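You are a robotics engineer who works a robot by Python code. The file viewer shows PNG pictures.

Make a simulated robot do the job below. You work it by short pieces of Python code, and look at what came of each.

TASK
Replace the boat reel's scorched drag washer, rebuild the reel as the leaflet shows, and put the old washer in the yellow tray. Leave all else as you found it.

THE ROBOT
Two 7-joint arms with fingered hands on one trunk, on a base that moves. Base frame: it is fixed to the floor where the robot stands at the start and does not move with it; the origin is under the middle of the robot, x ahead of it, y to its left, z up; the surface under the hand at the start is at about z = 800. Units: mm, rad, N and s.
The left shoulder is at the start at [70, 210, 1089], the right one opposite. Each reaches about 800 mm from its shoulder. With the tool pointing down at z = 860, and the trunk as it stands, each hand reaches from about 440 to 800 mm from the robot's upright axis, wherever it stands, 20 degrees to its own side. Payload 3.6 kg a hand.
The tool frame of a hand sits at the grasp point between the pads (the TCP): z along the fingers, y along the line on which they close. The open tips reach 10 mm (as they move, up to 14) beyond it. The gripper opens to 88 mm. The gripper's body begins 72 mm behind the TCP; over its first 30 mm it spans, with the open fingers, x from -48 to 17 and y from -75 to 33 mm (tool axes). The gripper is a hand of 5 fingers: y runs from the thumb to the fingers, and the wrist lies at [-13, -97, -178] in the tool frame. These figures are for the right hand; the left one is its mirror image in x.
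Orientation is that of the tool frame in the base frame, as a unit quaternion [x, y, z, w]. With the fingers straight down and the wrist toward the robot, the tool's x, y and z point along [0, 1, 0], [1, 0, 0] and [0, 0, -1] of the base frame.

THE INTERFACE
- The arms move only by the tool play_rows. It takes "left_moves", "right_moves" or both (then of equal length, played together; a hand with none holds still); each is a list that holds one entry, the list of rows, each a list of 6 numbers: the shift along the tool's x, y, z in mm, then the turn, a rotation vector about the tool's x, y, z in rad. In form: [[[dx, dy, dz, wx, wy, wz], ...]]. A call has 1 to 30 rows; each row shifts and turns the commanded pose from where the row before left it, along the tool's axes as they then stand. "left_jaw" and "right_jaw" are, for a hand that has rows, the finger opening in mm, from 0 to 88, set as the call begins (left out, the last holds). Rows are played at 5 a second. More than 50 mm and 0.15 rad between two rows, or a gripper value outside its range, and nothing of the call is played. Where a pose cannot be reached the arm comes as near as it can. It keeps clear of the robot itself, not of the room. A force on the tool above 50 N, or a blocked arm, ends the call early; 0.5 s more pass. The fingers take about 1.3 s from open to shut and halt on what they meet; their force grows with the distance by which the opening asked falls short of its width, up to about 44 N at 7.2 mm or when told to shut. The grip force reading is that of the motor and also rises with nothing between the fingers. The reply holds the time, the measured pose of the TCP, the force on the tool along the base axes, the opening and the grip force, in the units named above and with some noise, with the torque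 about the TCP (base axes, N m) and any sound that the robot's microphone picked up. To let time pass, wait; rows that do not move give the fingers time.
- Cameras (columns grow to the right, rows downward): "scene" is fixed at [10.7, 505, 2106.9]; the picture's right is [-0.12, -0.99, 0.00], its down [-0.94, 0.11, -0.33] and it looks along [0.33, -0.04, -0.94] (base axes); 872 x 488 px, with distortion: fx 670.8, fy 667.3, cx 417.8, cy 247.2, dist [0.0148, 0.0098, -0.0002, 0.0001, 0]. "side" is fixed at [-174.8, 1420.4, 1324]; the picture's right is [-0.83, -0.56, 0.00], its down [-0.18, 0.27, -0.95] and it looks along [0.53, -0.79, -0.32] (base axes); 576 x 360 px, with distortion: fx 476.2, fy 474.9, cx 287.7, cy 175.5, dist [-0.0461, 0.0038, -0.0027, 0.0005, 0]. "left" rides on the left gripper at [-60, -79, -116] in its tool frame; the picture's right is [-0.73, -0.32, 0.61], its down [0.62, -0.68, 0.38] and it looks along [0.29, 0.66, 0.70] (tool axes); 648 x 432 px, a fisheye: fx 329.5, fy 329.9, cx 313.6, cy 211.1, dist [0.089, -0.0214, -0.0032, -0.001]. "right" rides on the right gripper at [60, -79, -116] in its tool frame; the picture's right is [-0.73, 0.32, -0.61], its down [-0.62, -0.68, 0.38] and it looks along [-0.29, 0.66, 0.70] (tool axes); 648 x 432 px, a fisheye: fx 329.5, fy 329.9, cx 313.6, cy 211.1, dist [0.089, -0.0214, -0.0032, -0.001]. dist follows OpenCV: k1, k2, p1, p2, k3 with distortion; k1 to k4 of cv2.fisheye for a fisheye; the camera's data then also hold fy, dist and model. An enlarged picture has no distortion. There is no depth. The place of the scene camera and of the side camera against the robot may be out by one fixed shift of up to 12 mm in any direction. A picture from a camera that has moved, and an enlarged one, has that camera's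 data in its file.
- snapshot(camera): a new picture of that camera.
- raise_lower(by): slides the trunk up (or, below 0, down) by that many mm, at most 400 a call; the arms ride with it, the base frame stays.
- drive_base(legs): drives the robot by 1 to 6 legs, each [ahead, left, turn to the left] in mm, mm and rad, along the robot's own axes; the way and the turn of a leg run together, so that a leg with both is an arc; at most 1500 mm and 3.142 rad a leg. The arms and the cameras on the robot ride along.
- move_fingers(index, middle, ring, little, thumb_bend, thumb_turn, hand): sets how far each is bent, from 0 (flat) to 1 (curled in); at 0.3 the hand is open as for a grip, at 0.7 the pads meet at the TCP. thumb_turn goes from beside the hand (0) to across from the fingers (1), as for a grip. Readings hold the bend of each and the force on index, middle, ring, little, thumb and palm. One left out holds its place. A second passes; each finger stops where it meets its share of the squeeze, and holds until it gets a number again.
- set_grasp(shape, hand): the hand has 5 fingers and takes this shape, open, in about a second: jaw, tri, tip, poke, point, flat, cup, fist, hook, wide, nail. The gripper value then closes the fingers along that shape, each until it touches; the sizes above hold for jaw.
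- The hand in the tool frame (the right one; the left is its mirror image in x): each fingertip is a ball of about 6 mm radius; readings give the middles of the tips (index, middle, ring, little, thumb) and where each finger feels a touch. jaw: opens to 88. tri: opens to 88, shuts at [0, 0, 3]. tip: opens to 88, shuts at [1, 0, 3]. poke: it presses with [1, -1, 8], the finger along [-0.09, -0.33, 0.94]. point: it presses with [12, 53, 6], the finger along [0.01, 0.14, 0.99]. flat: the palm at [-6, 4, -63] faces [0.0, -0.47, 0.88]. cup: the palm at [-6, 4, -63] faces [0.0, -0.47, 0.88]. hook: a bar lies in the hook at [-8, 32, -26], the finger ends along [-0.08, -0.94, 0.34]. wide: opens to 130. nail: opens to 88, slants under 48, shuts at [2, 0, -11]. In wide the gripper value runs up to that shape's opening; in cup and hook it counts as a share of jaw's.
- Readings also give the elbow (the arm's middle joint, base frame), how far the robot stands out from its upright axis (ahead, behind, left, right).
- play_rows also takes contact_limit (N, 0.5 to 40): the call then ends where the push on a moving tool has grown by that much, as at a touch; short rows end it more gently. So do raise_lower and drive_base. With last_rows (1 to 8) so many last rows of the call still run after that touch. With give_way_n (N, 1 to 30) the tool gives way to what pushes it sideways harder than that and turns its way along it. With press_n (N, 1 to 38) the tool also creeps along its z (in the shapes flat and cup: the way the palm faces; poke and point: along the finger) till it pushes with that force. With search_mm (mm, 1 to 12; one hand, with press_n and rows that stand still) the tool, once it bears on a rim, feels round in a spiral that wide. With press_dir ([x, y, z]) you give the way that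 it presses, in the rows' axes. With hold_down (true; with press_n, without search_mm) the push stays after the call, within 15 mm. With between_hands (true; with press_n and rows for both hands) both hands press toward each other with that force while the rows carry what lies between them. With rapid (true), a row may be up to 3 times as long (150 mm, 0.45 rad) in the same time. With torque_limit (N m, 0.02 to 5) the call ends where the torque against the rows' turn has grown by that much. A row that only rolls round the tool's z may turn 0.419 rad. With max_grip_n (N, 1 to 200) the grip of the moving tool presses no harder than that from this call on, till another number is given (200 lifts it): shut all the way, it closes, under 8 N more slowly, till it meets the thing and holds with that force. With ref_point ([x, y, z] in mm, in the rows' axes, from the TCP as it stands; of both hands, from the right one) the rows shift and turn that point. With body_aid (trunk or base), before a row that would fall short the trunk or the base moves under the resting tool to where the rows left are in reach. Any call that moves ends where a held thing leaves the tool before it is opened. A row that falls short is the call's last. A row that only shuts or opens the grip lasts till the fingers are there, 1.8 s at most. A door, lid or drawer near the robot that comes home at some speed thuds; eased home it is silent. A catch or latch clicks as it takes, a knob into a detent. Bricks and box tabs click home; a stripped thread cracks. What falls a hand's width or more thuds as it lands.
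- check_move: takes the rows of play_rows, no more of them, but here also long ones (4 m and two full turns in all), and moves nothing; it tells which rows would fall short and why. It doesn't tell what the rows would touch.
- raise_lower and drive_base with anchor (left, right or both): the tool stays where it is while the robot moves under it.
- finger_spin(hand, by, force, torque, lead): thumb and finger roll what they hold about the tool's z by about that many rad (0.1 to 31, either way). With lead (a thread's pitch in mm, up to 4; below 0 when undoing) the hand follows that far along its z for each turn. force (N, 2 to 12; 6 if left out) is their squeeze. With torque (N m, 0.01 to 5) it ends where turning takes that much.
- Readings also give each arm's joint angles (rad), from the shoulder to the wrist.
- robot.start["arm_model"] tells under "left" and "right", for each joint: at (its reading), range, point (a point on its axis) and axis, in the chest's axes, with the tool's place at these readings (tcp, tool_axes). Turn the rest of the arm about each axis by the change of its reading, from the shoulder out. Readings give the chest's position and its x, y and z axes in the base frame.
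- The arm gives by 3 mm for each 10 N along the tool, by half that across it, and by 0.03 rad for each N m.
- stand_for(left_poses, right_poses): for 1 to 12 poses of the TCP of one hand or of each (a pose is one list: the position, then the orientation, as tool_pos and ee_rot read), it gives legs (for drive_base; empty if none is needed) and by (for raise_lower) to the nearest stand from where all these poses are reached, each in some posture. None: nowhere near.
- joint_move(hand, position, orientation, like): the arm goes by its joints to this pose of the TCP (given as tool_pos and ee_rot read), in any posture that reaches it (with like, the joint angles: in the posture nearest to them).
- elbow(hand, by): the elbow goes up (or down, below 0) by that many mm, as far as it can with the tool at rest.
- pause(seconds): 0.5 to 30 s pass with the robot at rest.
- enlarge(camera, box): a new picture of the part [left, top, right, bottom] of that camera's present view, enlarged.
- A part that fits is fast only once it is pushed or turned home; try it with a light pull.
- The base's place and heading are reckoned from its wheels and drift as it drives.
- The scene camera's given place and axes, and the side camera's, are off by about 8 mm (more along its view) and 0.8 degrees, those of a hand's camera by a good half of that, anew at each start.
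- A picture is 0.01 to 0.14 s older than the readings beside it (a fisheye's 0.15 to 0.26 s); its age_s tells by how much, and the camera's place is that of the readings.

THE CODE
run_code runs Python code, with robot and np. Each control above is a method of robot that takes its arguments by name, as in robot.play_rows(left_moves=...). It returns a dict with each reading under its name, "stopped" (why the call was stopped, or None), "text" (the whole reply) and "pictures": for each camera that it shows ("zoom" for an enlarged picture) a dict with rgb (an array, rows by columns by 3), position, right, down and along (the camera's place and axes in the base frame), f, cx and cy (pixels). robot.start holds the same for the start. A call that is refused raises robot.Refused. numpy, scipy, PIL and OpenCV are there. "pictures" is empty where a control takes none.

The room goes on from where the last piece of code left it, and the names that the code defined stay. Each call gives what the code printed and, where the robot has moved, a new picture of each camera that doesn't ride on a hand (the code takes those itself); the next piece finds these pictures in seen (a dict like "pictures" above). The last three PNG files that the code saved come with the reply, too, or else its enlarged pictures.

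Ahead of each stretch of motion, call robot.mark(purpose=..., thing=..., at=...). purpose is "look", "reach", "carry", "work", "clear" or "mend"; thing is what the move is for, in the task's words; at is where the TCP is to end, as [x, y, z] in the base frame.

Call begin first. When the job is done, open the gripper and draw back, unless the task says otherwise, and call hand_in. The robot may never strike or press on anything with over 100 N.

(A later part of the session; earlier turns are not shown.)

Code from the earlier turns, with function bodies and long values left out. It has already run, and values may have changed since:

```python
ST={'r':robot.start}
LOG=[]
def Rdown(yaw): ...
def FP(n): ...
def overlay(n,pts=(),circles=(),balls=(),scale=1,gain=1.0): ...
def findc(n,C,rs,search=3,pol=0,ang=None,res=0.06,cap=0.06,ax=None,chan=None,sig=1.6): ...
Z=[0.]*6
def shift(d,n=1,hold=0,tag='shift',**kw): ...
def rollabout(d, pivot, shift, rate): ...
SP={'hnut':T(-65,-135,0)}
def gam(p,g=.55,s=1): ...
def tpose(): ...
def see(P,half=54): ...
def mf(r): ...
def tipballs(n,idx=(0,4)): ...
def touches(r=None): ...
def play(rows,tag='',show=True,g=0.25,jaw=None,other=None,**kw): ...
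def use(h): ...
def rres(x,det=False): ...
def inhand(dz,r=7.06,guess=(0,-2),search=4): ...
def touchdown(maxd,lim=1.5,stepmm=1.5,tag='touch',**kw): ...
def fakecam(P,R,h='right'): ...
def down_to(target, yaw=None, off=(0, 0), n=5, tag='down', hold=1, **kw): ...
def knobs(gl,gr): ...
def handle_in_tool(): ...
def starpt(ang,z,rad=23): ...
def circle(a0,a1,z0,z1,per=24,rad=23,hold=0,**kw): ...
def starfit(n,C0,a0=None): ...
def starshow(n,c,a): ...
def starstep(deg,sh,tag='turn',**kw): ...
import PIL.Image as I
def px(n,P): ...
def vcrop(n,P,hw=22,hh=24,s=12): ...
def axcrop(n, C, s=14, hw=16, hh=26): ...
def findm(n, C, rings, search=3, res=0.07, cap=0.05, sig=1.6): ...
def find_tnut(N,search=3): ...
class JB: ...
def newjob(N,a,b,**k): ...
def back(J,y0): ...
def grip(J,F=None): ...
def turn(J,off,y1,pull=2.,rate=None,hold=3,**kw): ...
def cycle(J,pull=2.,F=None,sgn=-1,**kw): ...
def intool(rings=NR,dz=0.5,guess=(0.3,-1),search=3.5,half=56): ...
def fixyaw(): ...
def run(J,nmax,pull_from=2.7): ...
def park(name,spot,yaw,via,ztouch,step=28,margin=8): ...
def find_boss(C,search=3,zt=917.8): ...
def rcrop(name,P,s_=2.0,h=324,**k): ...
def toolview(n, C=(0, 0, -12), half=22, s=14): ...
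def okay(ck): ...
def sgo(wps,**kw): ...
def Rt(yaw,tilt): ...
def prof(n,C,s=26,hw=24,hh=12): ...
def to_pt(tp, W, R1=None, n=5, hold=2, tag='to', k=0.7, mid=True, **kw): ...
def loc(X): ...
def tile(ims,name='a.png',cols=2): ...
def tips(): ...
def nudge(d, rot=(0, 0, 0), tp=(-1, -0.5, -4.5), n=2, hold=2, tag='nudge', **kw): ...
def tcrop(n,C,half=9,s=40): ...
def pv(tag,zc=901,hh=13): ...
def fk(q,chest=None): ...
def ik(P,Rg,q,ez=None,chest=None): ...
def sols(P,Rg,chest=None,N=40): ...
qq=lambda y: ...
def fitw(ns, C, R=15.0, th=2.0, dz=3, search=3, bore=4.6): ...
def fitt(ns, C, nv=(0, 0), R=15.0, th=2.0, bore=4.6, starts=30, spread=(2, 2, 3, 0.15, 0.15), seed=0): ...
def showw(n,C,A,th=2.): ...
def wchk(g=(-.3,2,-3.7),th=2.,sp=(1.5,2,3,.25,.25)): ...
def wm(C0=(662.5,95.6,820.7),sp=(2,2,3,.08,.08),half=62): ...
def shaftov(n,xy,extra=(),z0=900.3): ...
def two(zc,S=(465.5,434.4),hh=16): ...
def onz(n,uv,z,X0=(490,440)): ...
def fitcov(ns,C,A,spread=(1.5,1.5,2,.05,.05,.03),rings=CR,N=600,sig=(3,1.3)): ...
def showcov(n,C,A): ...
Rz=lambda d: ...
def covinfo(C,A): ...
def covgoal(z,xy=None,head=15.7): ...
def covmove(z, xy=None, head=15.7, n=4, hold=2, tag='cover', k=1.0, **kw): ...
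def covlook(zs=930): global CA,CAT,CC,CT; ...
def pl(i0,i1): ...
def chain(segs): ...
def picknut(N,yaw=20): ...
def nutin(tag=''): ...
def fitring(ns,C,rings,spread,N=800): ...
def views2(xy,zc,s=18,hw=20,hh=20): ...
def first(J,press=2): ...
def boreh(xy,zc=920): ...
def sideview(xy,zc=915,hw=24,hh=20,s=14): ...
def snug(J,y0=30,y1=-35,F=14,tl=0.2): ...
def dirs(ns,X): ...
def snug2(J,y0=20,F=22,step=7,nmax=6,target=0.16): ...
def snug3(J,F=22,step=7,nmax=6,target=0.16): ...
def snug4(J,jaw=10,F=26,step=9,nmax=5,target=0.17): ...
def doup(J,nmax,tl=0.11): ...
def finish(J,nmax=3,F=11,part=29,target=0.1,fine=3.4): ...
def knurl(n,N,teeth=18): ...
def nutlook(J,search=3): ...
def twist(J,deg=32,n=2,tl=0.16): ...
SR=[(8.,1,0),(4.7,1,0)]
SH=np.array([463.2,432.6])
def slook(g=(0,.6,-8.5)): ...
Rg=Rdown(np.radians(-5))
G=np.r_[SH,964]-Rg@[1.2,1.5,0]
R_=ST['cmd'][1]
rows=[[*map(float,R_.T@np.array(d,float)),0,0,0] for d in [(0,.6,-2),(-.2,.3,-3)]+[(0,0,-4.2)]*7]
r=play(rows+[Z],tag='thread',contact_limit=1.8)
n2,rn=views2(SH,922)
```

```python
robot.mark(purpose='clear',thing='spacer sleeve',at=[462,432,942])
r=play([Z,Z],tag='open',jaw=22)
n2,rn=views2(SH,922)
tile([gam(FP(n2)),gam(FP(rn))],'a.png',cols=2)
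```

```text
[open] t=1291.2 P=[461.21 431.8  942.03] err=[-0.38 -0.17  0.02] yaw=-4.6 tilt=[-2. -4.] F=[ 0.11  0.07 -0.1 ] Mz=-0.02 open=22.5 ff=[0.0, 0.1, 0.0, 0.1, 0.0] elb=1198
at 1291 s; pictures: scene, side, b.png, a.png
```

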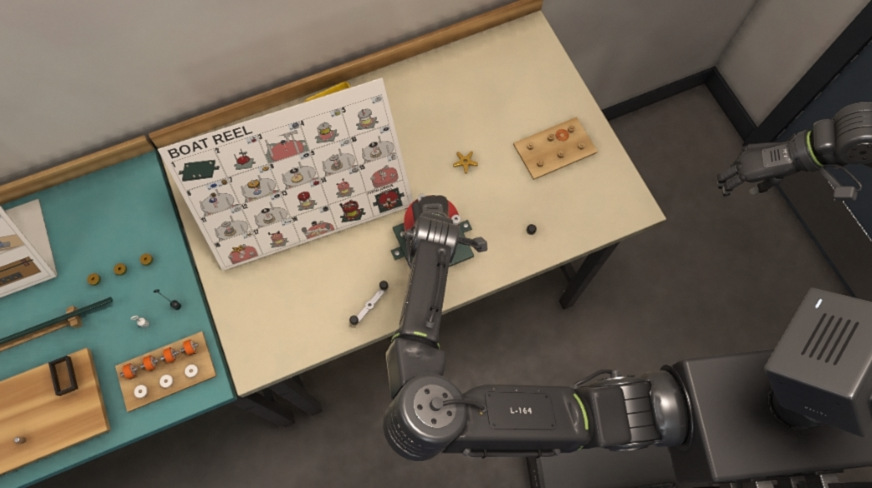

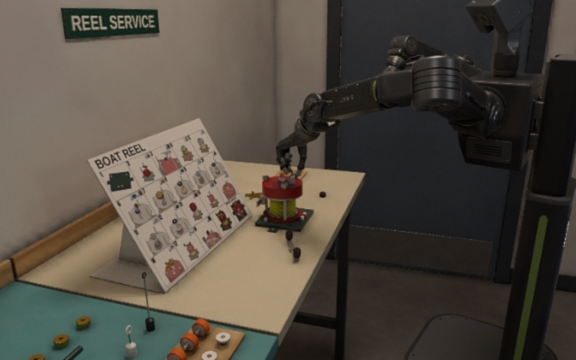

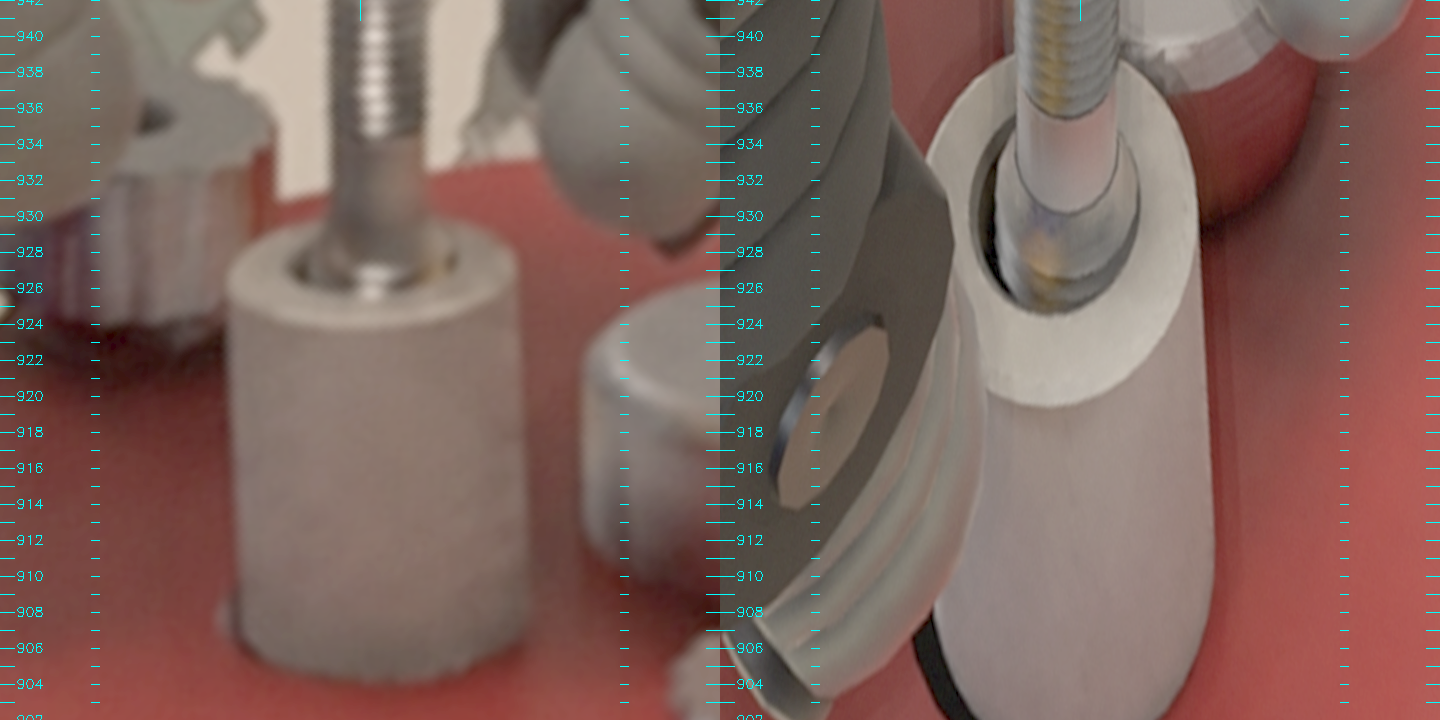

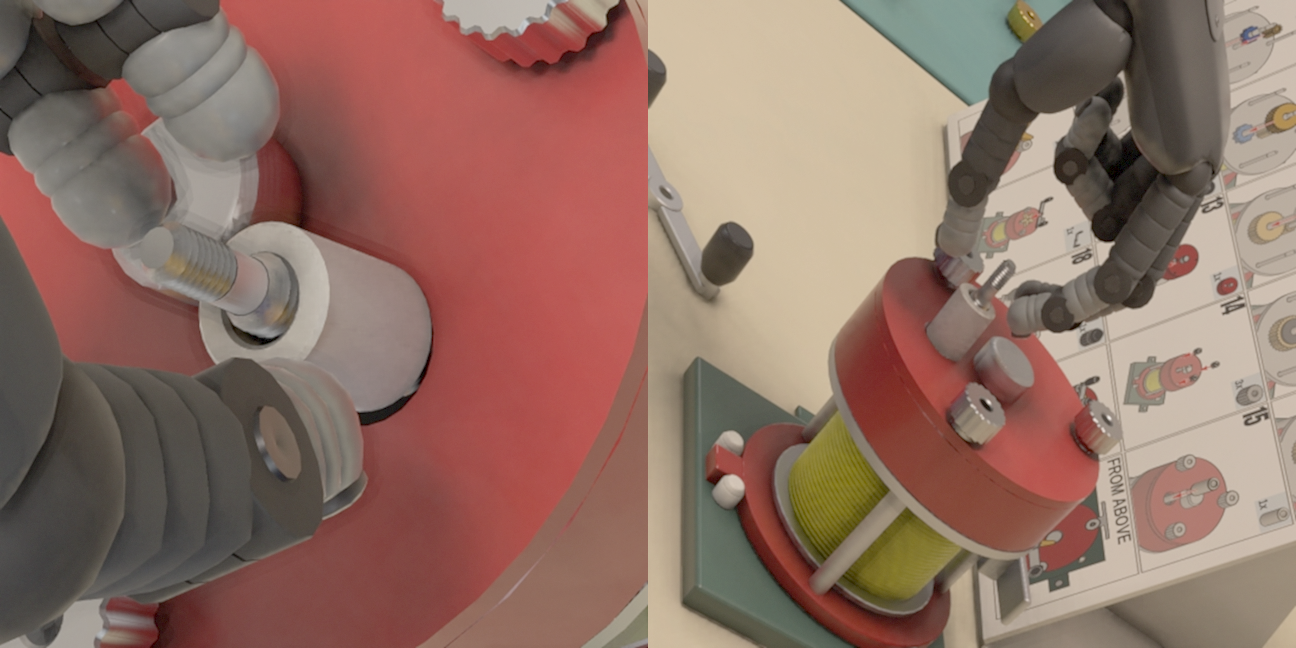

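```python
P,R=tpose();Ns,s=findm(n2,[463.3,433.8,928.4],SR,search=3);print('sleeve top',Ns,s,loc(Ns))
ix=np.array(ST['r']['left_fingertips'][0]);print(ST['r']['left_fingertips'])
a=np.radians(-28);goal=np.r_[Ns[:2]+12.4*np.array([np.cos(a),np.sin(a)]),924.0]
d=goal-(P+R@ix);print('move',d)
robot.mark(purpose='work',thing='spacer sleeve',at=[float(x) for x in P+d])
R_=ST['cmd'][1];u=np.r_[d[:2],0]
steps=[np.r_[u[:2]*.1,d[2]*.35],np.r_[u[:2]*.1,d[2]*.35],np.r_[u[:2]*.1,d[2]*.3],u*.35,u*.2,u*.15]
r=play([[*map(float,R_.T@x),0,0,0] for x in steps]+[Z],tag='nudge',contact_limit=2.5)
n2,rn=views2(SH,920)
```

```text
sleeve top [463.79 434.68 928.4 ] 0.7 [ 3.13  2.37 13.62]
[[-6.9, 17.4, 3.5], [8.2, 16.1, 3.2], [20.2, -6.3, -47.1], [30.4, -5.0, -52.6], [0.0, -17.4, 1.8]]
move [ -3.25   5.34 -14.53]
[nudge] t=1293.0 P=[456.96 436.74 927.64] err=[-1.28 -0.53  0.15] yaw=-4.6 tilt=[-2. -3.] F=[ 0.9 -0.5 -0.3] Mz=-0.04 open=23.1 ff=[0.8, 0.1, 0.0, 0.0, 0.1] elb=1197
at 1293 s; pictures: scene, side, b.png
```

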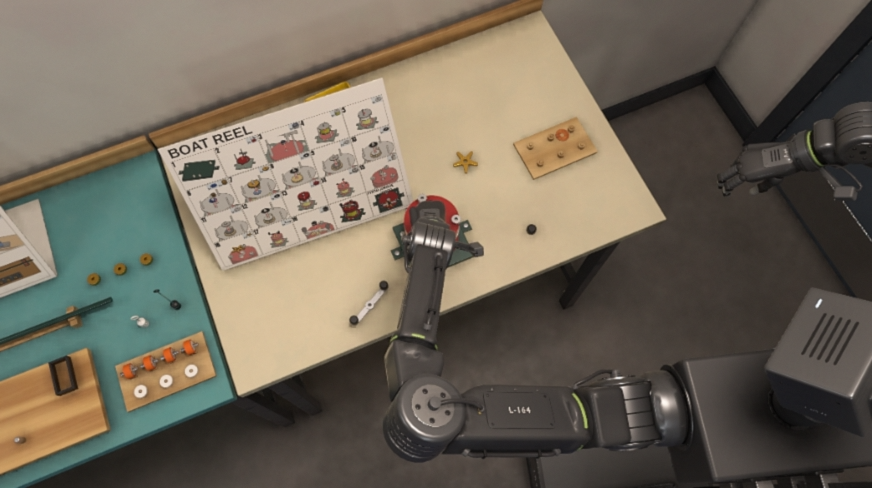

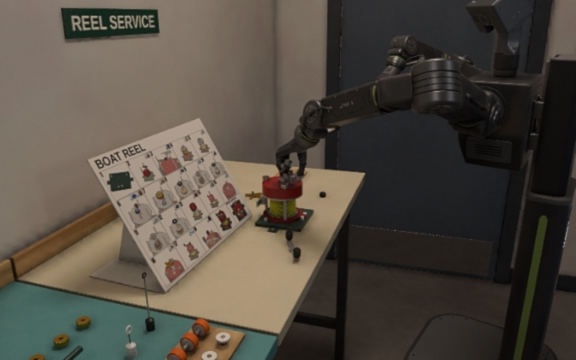

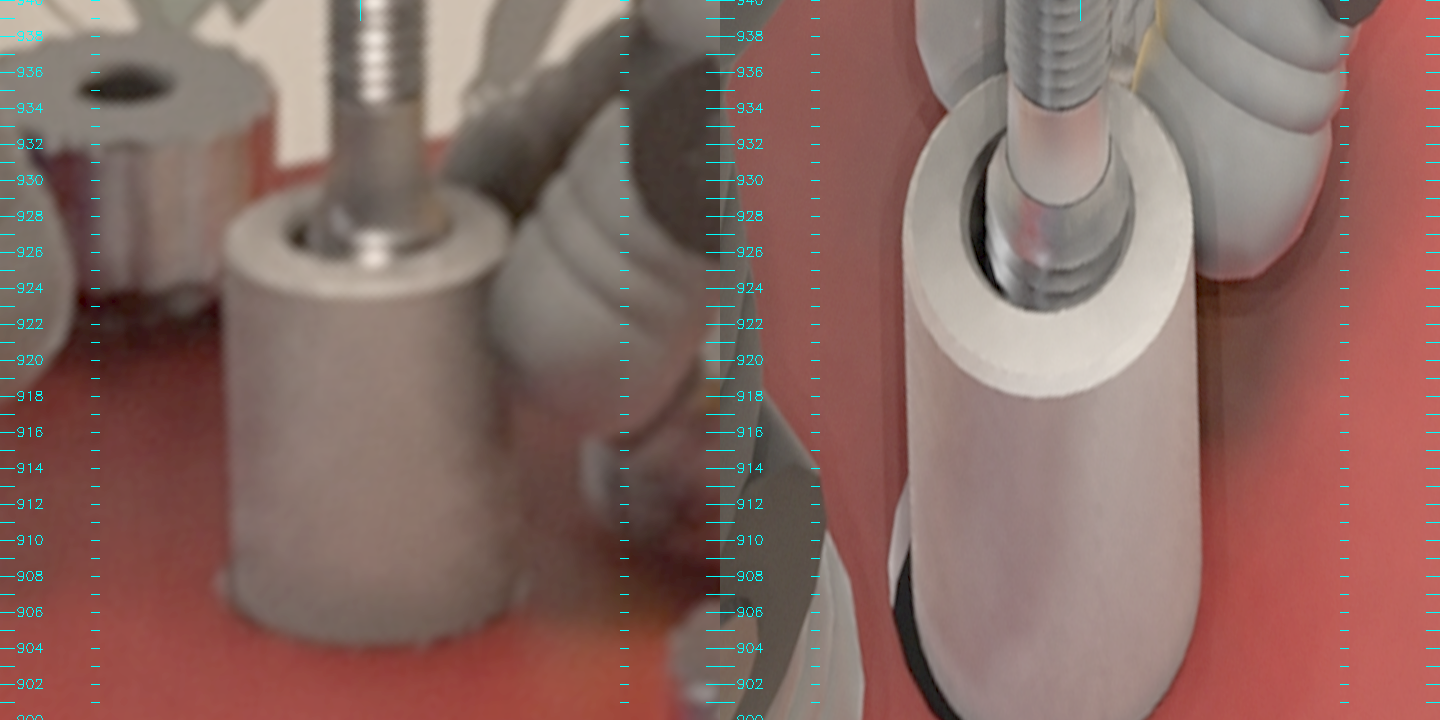

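```python
P,R=tpose();Ns,s=findm(n2,[463.5,434.4,928.2],SR,search=3);print('sleeve top',Ns,s,loc(Ns))
c,Q=ST['cmd'];pv_=c+(Ns-P);d=np.radians(-47)
a=np.radians(-75);outw=2.8*np.array([np.cos(a),np.sin(a),0]);a0=np.radians(-28)
rows=[[*map(float,Q.T@(1.5*np.array([np.cos(a0),np.sin(a0),0]))),0,0,0]]
ST['cmd']=[c+1.5*np.array([np.cos(a0),np.sin(a0),0]),Q];rows+=rollabout(d,pv_,outw*.5,0.26);ST['cmd']=[c,Q]
print(robot.check_move(left_moves=[rows])['text'].split('\n')[0])
r=play(rows+[Z,Z],tag='round');fixyaw()
n2,rn=views2(SH,920)
P,R=tpose();Ns,s=findm(n2,[*Ns[:2],928.2],SR,search=4);ix=P+R@np.array(r['left_fingertips'][0]);mx=P+R@np.array(r['left_fingertips'][1])
print('sleeve top',Ns,s,'index',ix-Ns,np.linalg.norm((ix-Ns)[:2]),'middle',mx-Ns,np.linalg.norm((mx-Ns)[:2]));dirs([rn,n2],[*SH,915])
```

```text
sleeve top [462.13 434.19 928.2 ] 0.76 [-2.13  5.36 -0.57]
every row is in reach
[round] t=1294.6 P=[462.84 437.51 927.89] err=[0.66 0.2  0.37] yaw=-52.1 tilt=[ 2. -3.] F=[-0.48  0.27 -0.07] Mz=0.02 open=22.1 ff=[0.1, 0.0, 0.1, 0.0, 0.0] elb=1053 
sleeve top [464.51 433.94 928.2 ] 0.73 index [  2.39 -14.84  -4.14] 15.031363963709797 middle [14.7  -4.11 -3.45] 15.26041505768822
R547 d [0.19 0.98] e [ 0.98 -0.19] tan 0.43
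L548 d [ 0.95 -0.31] e [-0.31 -0.95] tan 1.27
at 1295 s; pictures: scene, side, b.png
```

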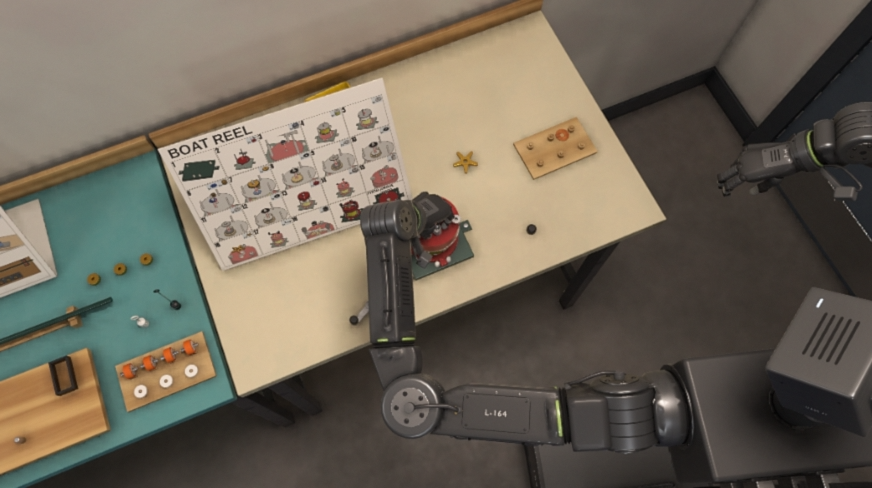

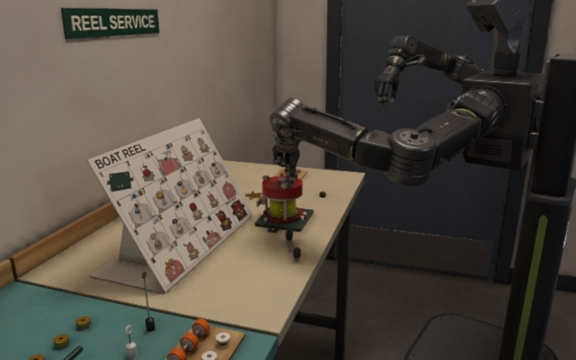

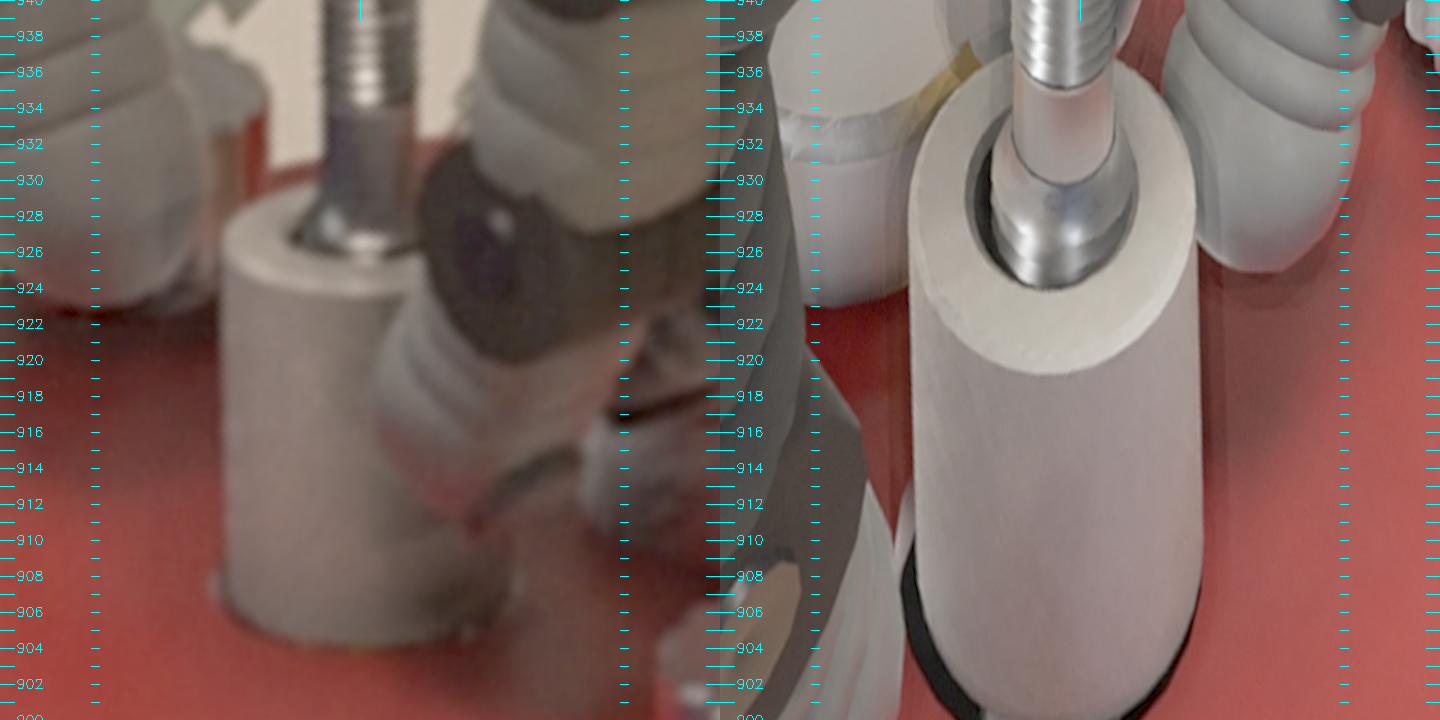

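```python
R_=ST['cmd'][1]
r=play([[*map(float,R_.T@np.array(x,float)),0,0,0] for x in [(0.1,1.2,-.5),(0.1,1.1,-.3),(0,0.9,0)]]+[Z],tag='nudge',contact_limit=2.5,g=0)
n2,rn=views2(SH,920);I.open('b.png').save('a.png')
if np.linalg.norm(mf(r))<3:
    r=shift([0.2,-3,0],n=2,hold=1,g=0)
    n2,rn=views2(SH,920)
```

```text
[nudge] t=1295.6 P=[463.   440.7  926.93] err=[0.46 0.14 0.12] yaw=-51.9 tilt=[ 2. -2.] F=[ 0.6 -0.5  0.9] Mz=0.0 open=22.3 ff=[0.0, 0.0, 0.1, 0.0, 0.0] elb=1060 
[shift] t=1297.0 P=[462.92 437.45 927.34] err=[ 0.18 -0.11  0.53] yaw=-51.9 tilt=[ 2. -0.] F=[ 0.  -0.7 -0.2] Mz=0.02 open=22.2 ff=[0.1, 0.0, 0.0, 0.0, 0.1] elb=1060
at 1297 s; pictures: scene, side, a.png, b.png
```

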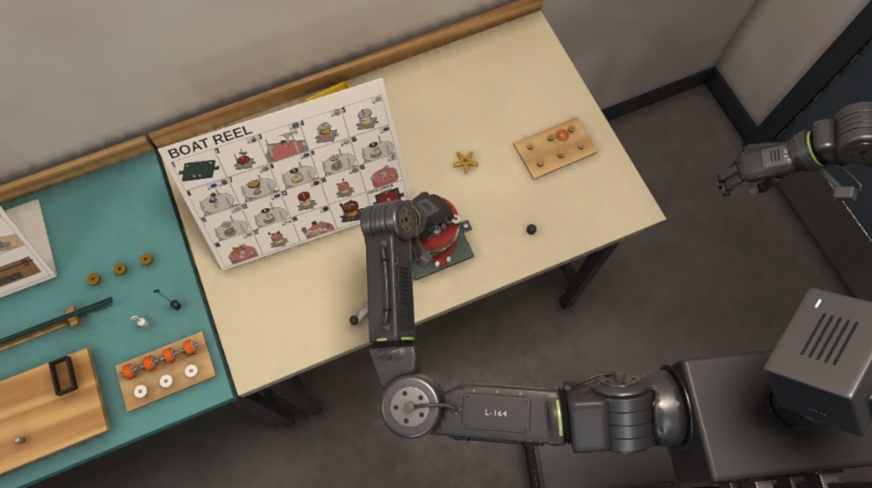

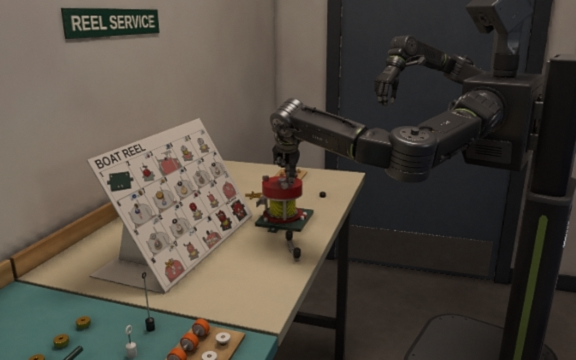

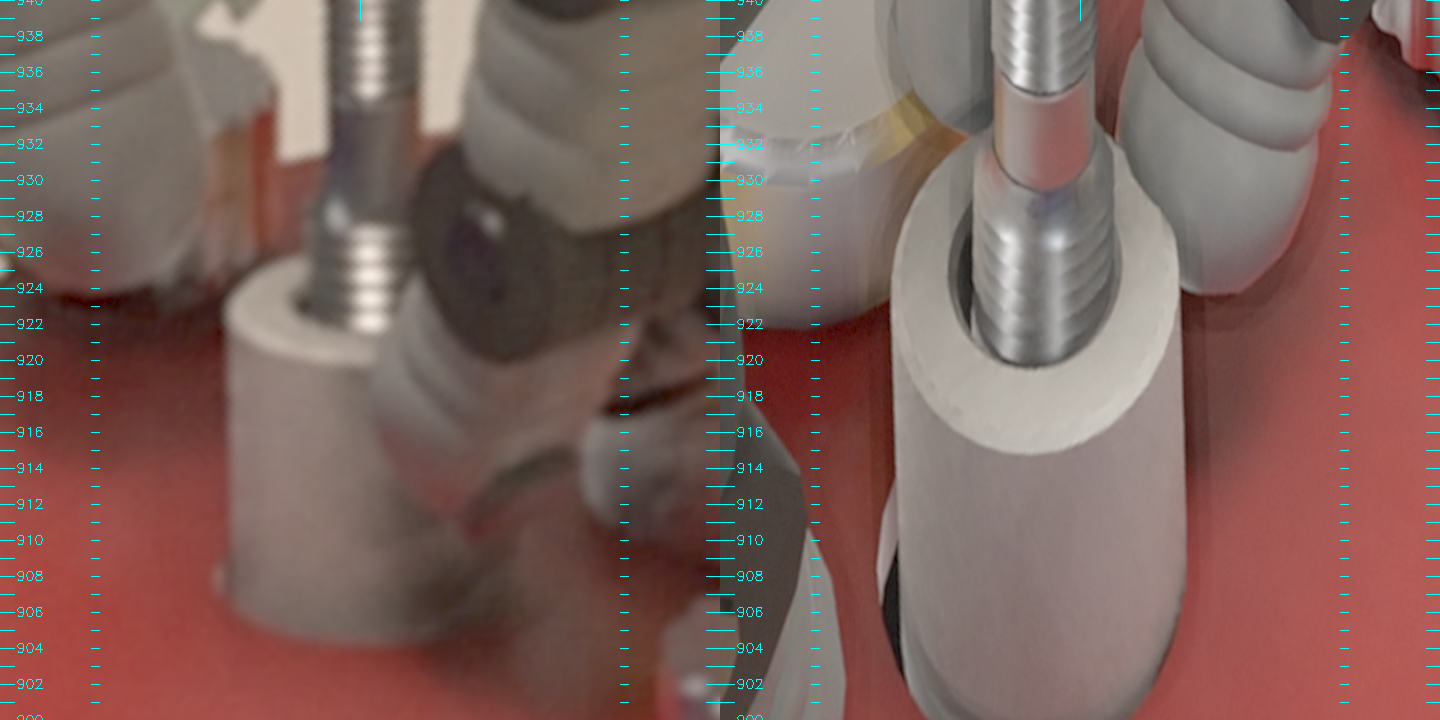

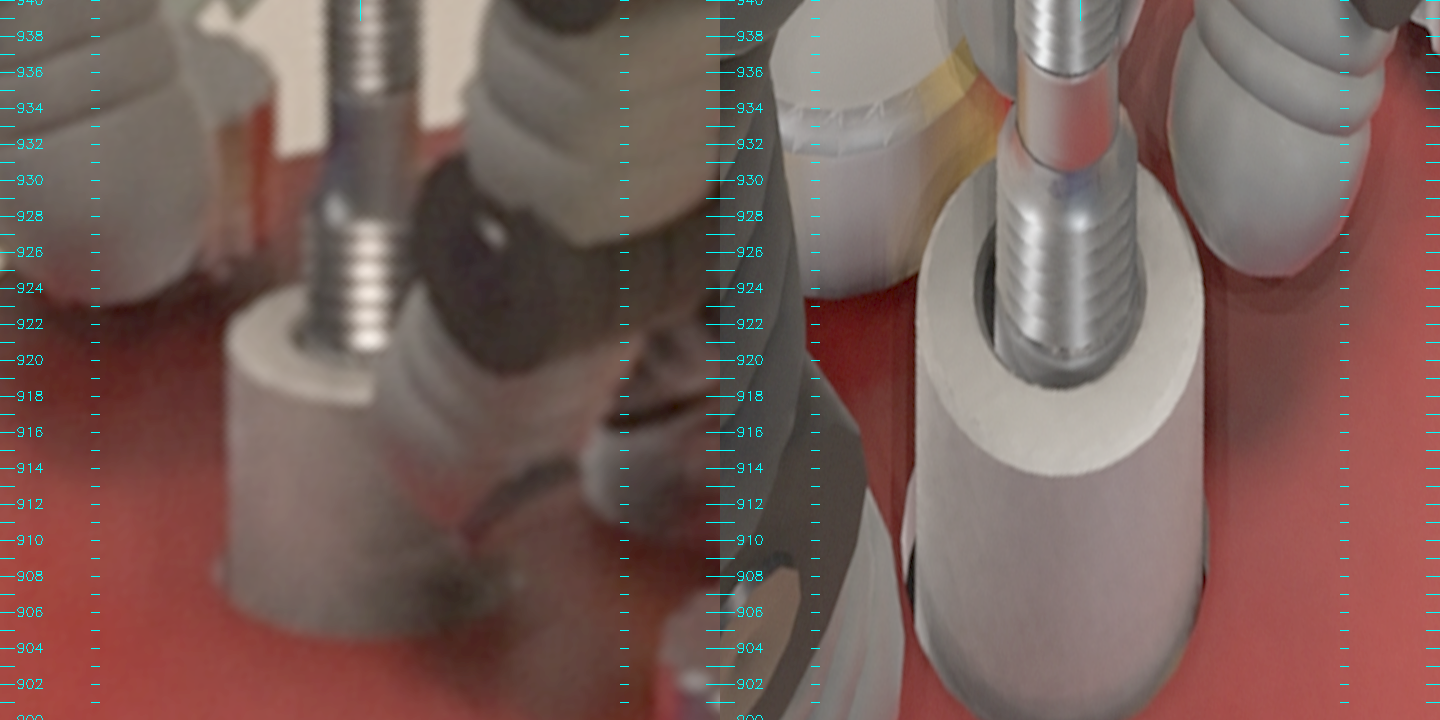

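```python
ii=[i for i,l in enumerate(LOG) if 'left_tool_pos' in l[1] and np.linalg.norm(np.array(l[1]['left_tool_pos'][:2])-SP['star'][:2])<8 and l[1]['left_tool_pos'][2]<825];print(ii)
pl(ii[0]-24,ii[-1]+2)
```

```text
[112, 113, 114]
88  297.7 [451.7 433.5 961.9] 16 fingers 13.9 0.1 0.0 0.0 Mz 0.02 [-0.2  2.6 -0.4  2.1  1.7 -0.2  1. ] 1332 
89  299.2 [451.9 433.5 961.8] 16 fingers 7.9 0.0 0.0 0.1 Mz 0.03 [ 0.2  2.  -0.3  2.1  1.4 -0.8  0.9] 1206 
90 into gap 301.2 [436.4 436.1 931.7] 16 fingers 10.4 0.0 0.0 0.0 Mz -0.02 [ 0.2  2.  -0.4  2.1  1.3 -0.8  1. ] 1204 
91 circle 302.5 [437.2 430.4 931.4] 16 fingers 21.8 2.5 0.0 0.1 Mz -0.02 [ 0.2  1.9 -0.4  2.1  1.2 -0.8  1. ] 1198 S
92 out 304.3 [461.6 434.3 966. ] 2 fingers 37.2 0.0 0.0 0.1 Mz 0.03 [ 0.2  1.9 -0.3  2.   1.6 -0.8  0.5] 1189 
93  305.2 [462.7 434.8 964.3] 2 tri 79.5 0.1 0.0 0.1 Mz -0.01 [ 0.2  1.9 -0.3  2.   1.6 -0.8  0.5] 1189 
94 over 307.3 [466.2 436.7 958.2] 2 tri 51.3 0.0 0.0 0.0 Mz -0.01 [ 0.1  1.9 -0.2  2.   1.5 -0.8  0.5] 1184 
95 down 308.7 [467.7 434.6 931.2] -1 tri 51.5 0.0 0.1 0.1 Mz -0.03 [ 0.1  1.8 -0.3  2.   1.5 -0.7  0.4] 1171 
96 close 310.8 [465.7 434.9 930.6] -1 tri 24.9 4.2 2.9 9.9 Mz -0.04 [ 0.1  1.8 -0.3  2.   1.5 -0.7  0.4] 1171 
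97 turn 312.3 [467.4 433.5 932.1] 23 tri 20.5 10.3 4.2 13.6 Mz -0.22 [-0.1  1.9 -0.1  2.   1.2 -0.9  1.1] 1179 
98 turn 313.6 [464.8 433.5 931.5] 38 tri 18.7 6.8 10.4 12.4 Mz 0.01 [-0.2  1.9  0.1  2.1  1.1 -1.1  1.5] 1192 
99 out 317.3 [458.2 429.2 963.3] 25 tri 41.6 0.1 0.1 0.1 Mz -0.01 [ 0.1  1.9 -0.1  2.1  1.2 -1.   1.1] 1183 
100  318.2 [458.9 429.5 962. ] 25 tip 83.3 0.0 0.0 0.1 Mz 0.0 [ 0.1  1.9 -0.1  2.1  1.2 -1.   1.1] 1183 
101 over gap 319.4 [437.7 424.6 953.5] 16 tip 83.0 0.0 0.0 0.0 Mz 0.01 [ 0.3  1.9 -0.4  2.1  1.3 -0.9  1. ] 1191 
102 into gap 320.8 [437.4 421.7 932. ] 16 tip 83.0 0.1 0.0 0.1 Mz -0.02 [ 0.3  1.9 -0.4  2.2  1.2 -0.9  1. ] 1180 
103 circle 322.7 [424.3 444.6 931.1] 16 tip 82.2 1.6 0.1 0.0 Mz -0.02 [ 0.3  2.  -0.6  2.1  1.3 -0.8  0.9] 1201 
104 circle 329.2 [438.6 420.6 933.3] 16 tip 87.2 1.7 0.0 0.0 Mz -0.07 [ 0.3  1.9 -0.4  2.2  1.2 -0.9  1. ] 1176 
105 circle 335.7 [437.7 420.7 937. ] 16 tip 80.5 1.5 0.0 0.0 Mz -0.06 [ 0.3  1.9 -0.4  2.2  1.2 -0.9  1. ] 1175 
106 circle 342.7 [437.  421.1 938.1] 16 tip 83.2 0.0 0.0 0.0 Mz 0.01 [ 0.3  1.9 -0.4  2.2  1.2 -0.9  1. ] 1175 
107 over 344.4 [463.1 434.9 965. ] 18 tip 59.1 0.1 0.1 0.0 Mz 0.0 [ 0.1  1.8 -0.1  2.   1.3 -1.   0.9] 1162 
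108  345.3 [464.2 434.9 963. ] 18 tri 78.5 0.0 0.0 0.0 Mz 0.01 [ 0.1  1.8 -0.1  2.   1.3 -1.   0.9] 1162 
109 down 348.8 [464.6 436.8 937. ] 18 tri 59.5 0.0 0.0 0.0 Mz -0.04 [ 0.1  1.8 -0.2  2.   1.2 -1.   0.9] 1148 
110 close 351.4 [464.1 437.  937.1] 18 tri 22.7 2.3 5.7 5.7 Mz -0.02 [ 0.1  1.8 -0.2  2.   1.2 -1.   0.9] 1148 
111 lift 353.5 [464.8 436.3 960.8] 18 tri 22.9 2.4 6.5 5.8 Mz 0.02 [ 0.2  1.8 -0.1  2.   1.3 -1.   0.9] 1156 
112 carry 357.0 [637.4 340.1 822.4] 10 tri 23.1 1.9 6.2 5.3 Mz -0.01 [-1.2  2.4  0.5  1.4  1.3 -0.5  1.2] 1166 
113 touch 359.1 [638.  340.9 810.7] 10 tri 23.0 1.9 6.9 5.5 Mz -0.01 [-1.1  2.5  0.4  1.4  1.3 -0.4  1.2] 1172 S
114 open 361.1 [637.1 340.4 812.6] 10 tri 41.4 1.5 1.7 0.1 Mz 0.03 [-1.1  2.5  0.4  1.4  1.3 -0.4  1.2] 1175 
115 toSleeve 365.4 [462.1 435.  957.9] 68 tri 38.3 0.0 0.1 0.1 Mz 0.02 [-0.4  2.3  0.1  2.   1.4 -1.2  2. ] 1267
at 1297 s; pictures: none, as the robot has not moved
```

```python
p=SP['star'];robot.mark(purpose='reach',thing='star',at=[638,341,812.5])
r=sgo([[462.9,437.4,945],[464,436,962],[520,410,965],[620,350,900],[636,341,850]],yaw=10,step=24,hold=2,jaw=56,blend=12,rspan=(0.25,0.95));print(r['left_joint angles'])
n=see([638,340,812],half=80)
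c0=findc(n,[638,340,811.9],[4.7],search=7);print(c0)
c,a,s1,s2=starfit(n,c0[0]);print(c,a,s1,s2,loc(c))
im=starshow(n,c,a);tile([im if isinstance(im,np.ndarray) else np.asarray(im),gam(FP(n))],'a.png',cols=2)
```

```text
[go] t=1301.2 P=[636.1  340.36 849.9 ] err=[ 0.1  -0.64 -0.1 ] yaw=9.6 tilt=[-0.  6.] F=[-0.21 -0.42  0.33] Mz=0.01 open=55.1 ff=[0.0, 0.0, 0.0, 0.1, 0.0] elb=1007 
[1.066, 0.909, -1.014, 1.452, 0.857, -1.152, 0.679]
(array([633.9 , 344.06, 811.9 ]), np.float64(4.7), 0.32)
[633.91 344.07 811.9 ] 10.0 0.32 1.0 [ 3.79 -1.58 38.02]
at 1301 s; pictures: scene, side, a.png
```

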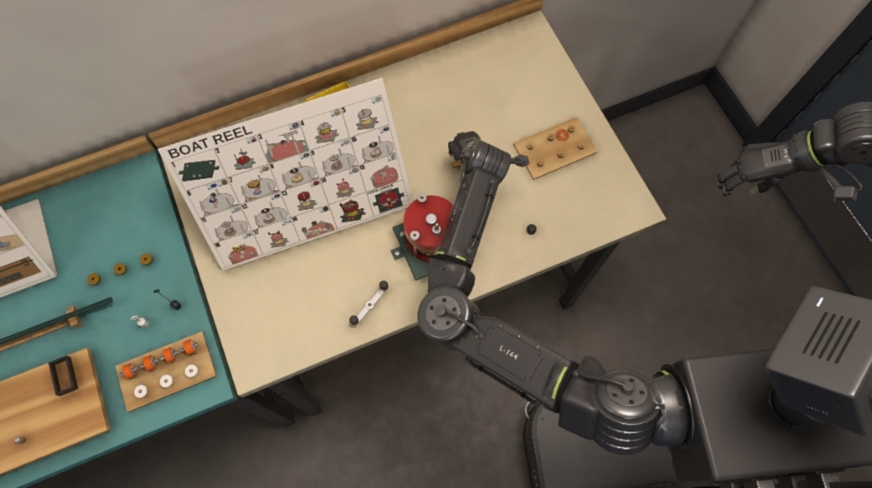

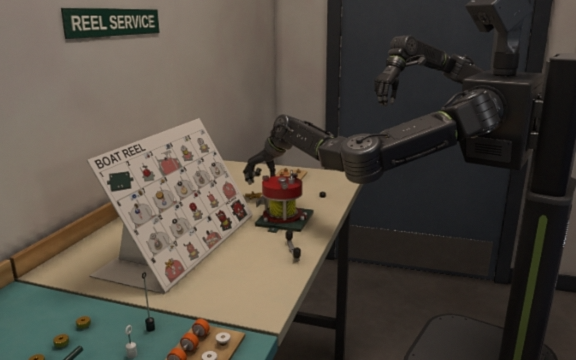

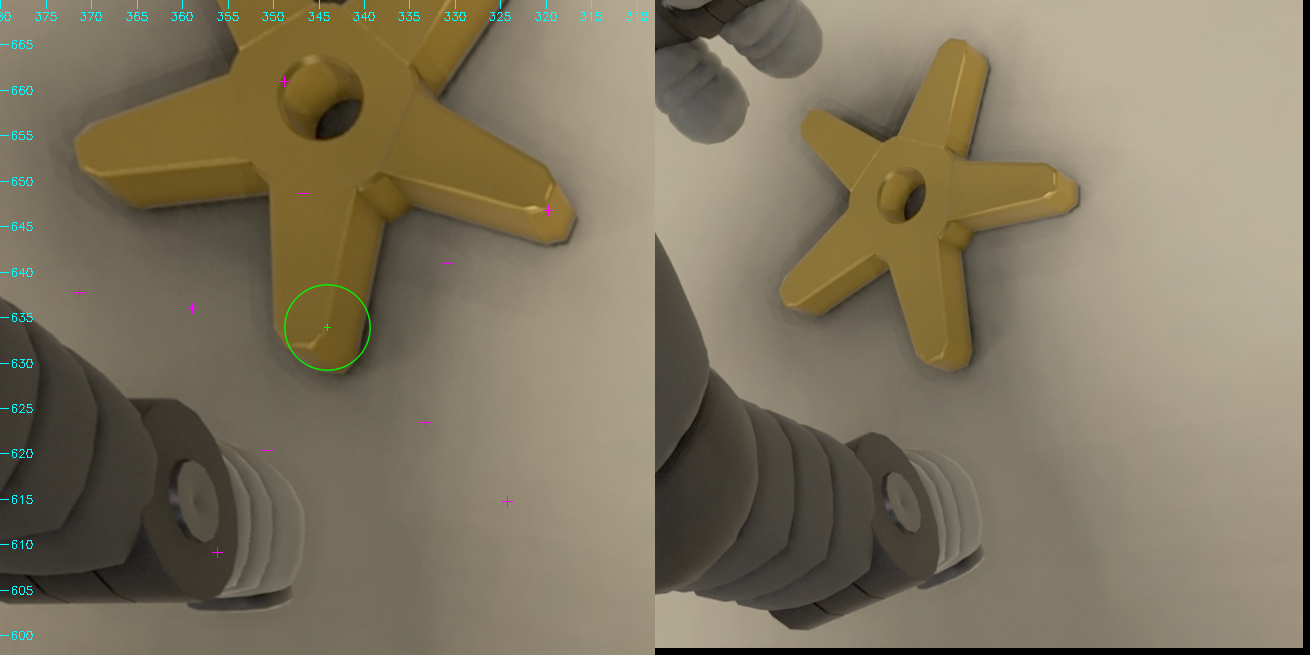

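```python
n=see([659,345,812],half=80)
c,a,s1,s2=starfit(n,[659.3,344.8,811.9]);print(c,a,s1,s2,loc(c))
im=starshow(n,c,a);tile([im if isinstance(im,np.ndarray) else np.asarray(im)],'a.png',cols=1)
q=np.array(ST['r']['left_joint angles']);print(ST['r']['left_elbow'],fk(q)[2][[3,5]])
def clearance(Pt,yaw,ez=None):
    x,e,el=ik(np.array(Pt,float),Rdown(np.radians(yaw)),q,ez);pts=fk(x)[2];A_,B_=pts[3],pts[5]
    out=[]
    for X in (np.array([464,434,945.5]),np.array([482,395,921.])):
        t=np.clip((X-A_)@(B_-A_)/((B_-A_)@(B_-A_)),0,1);out.append(round(np.linalg.norm(A_+t*(B_-A_)-X)))
    return np.round(x,2),round(e,1),np.round(A_),np.round(B_),out
for yw in (a-72,a,a-144 if a>60 else a+72):
    print(round(yw),clearance([*c[:2],812.5],yw))
```

```text
[659.12 344.84 811.9 ] 31.0 0.72 8.4 [ 0.34 23.41 38.02]
[264.7, 434.8, 1006.8] [[ 259.53  435.35 1009.04]
 [ 534.03  336.25 1030.22]]
-41 (array([ 1.07,  0.65, -0.74,  0.79,  1.41, -1.17, -0.85]), np.float64(0.0), array([304., 380., 992.]), array([594., 418., 990.]), [56, 70])
31 (array([ 1.07,  0.74, -1.05,  1.24,  0.63, -1.24,  1.03]), np.float64(0.0), array([291., 396., 991.]), array([570., 306., 990.]), [100, 91])
103 (array([ 1.56,  0.18, -2.57,  0.41,  1.9 , -1.41,  2.  ]), np.float64(4.1), array([ 374.,  247., 1068.]), array([657., 249., 991.]), [209, 186])
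at 1301 s; pictures: a.png
```

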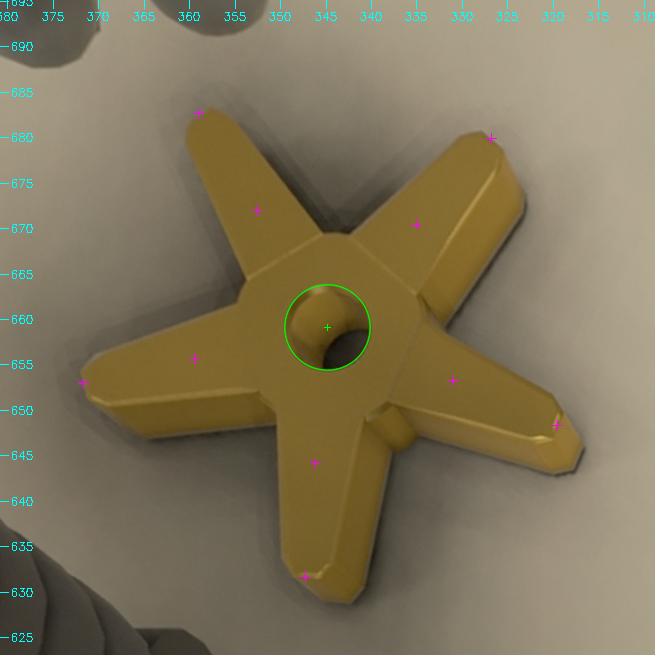

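```python
OS=np.array([.4,-1.5,0]);R1=Rdown(np.radians(a));G=np.r_[c[:2],0]-R1@OS;G[2]=0
robot.mark(purpose='reach',thing='star',at=[float(G[0]),float(G[1]),812.8])
r=sgo([G+[0,0,838],G+[0,0,826]],yaw=a,step=10,hold=2,jaw=58,rspan=(0,.7),blend=10)
n=see(c,half=80);c,a,s1,s2=starfit(n,c);print(c,a,s1,s2,loc(c))
r=down_to([c[0],c[1],812.8],yaw=a,off=OS[:2],n=3,hold=2)
n=see(c,half=90);c,a,s1,s2=starfit(n,c);print(c,a,s1,s2,loc(c))
I.fromarray(gam(FP(n))).save('a.png')
```

```text
[go] t=1303.1 P=[660.22 345.02 825.91] err=[-0.39 -0.25 -0.09] yaw=30.7 tilt=[-2.  5.] F=[ 0.13 -0.15 -0.2 ] Mz=0.03 open=57.7 ff=[0.0, 0.1, 0.1, 0.0, 0.0] elb=997 
[659.2  343.96 811.9 ] 31.0 0.66 8.4 [-0.47 -1.42 14.01]
[down] t=1304.6 P=[661.07 344.8  813.43] err=[0.17 0.27 0.58] yaw=31.1 tilt=[5. 5.] F=[0.21 0.07 0.12] Mz=0.02 open=57.7 ff=[0.0, 0.0, 0.0, 0.1, 0.0] elb=992 
[659.74 345.05 811.9 ] 31.5 0.66 7.3 [ 0.9  -1.01  1.52]
at 1305 s; pictures: scene, side, a.png
```

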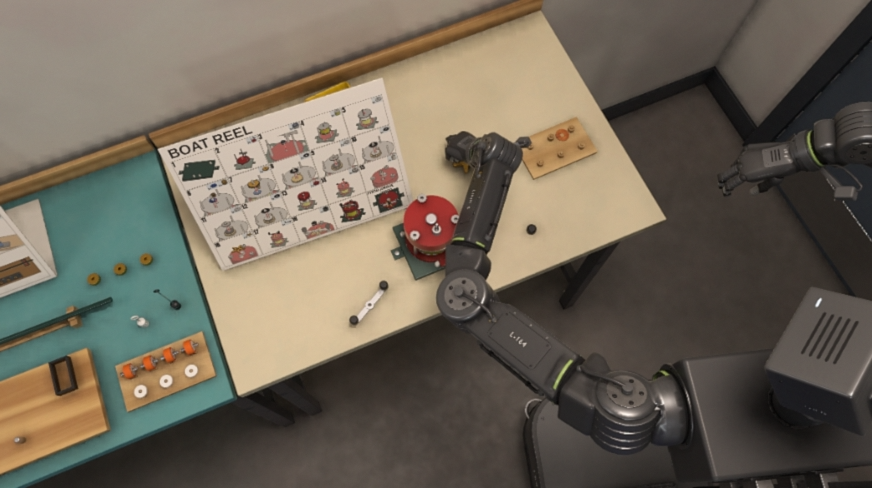

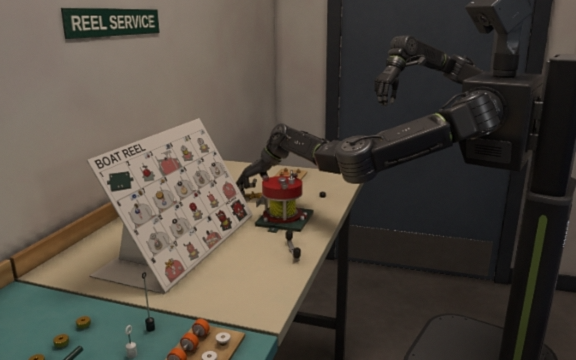

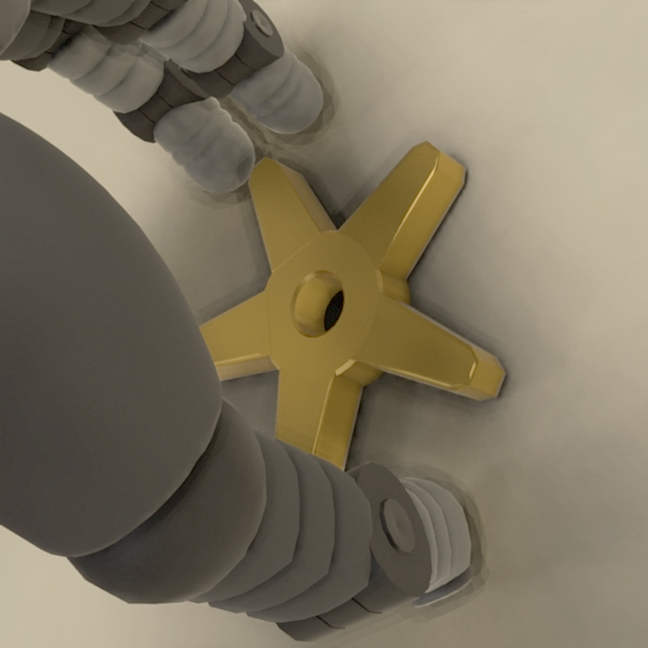

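```python
r=play([[0.3,0,1.0,0,0,0],Z,Z],tag='close',jaw=0,max_grip_n=8,g=0);print(r['left_fingertips'],r['left_touch'])
ff=r['left_finger forces']
if min(ff[0]+ff[1],ff[4])<3: r=play([Z,Z],tag='close2',g=0);ff=r['left_finger forces']
if min(ff[0]+ff[1],ff[4])>3:
    robot.mark(purpose='carry',thing='star',at=[463.5,433.5,936])
    r=shift([0,0,16],n=3,hold=2,tag='lift');print(r['left_fingertips'],r['left_touch'])
P,R=tpose();g=P+R@[.5,-3,.5];n=see(g,half=90);c0=findc(n,g,[4.7],search=6);c,a,s1,s2=starfit(n,c0[0]);print(c,a,s1,s2,loc(c))
im=starshow(n,c,a);tile([im if isinstance(im,np.ndarray) else np.asarray(im),gam(FP(n))],'a.png',cols=2)
```

```text
[close] t=1305.7 P=[661.08 344.72 812.11] err=[ 0.29 -0.12  0.12] yaw=31.3 tilt=[4. 3.] F=[0.05 0.19 0.04] Mz=0.01 open=31.4 ff=[0.9, 0.6, 0.1, 0.0, 1.1] elb=993 
[[-8.1, 21.7, 4.3], [7.0, 20.1, 4.3], [20.2, -6.3, -47.1], [30.4, -5.8, -51.6], [0.0, -22.7, 4.0]] [[-3.5, 19.6, 4.2], [1.8, 18.9, 3.8], None, None, [-0.3, -20.4, 3.0]]
[close2] t=1306.8 P=[661.08 344.79 812.17] err=[ 0.28 -0.06  0.18] yaw=31.3 tilt=[4. 4.] F=[0.24 0.14 0.18] Mz=0.01 open=24.8 ff=[1.6, 1.4, 0.1, 0.0, 2.3] elb=993 
[653.51 338.35 811.66] 27.0 0.64 6.5 [-1.58 -9.81  0.46]
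at 1307 s; pictures: scene, side, a.png
```

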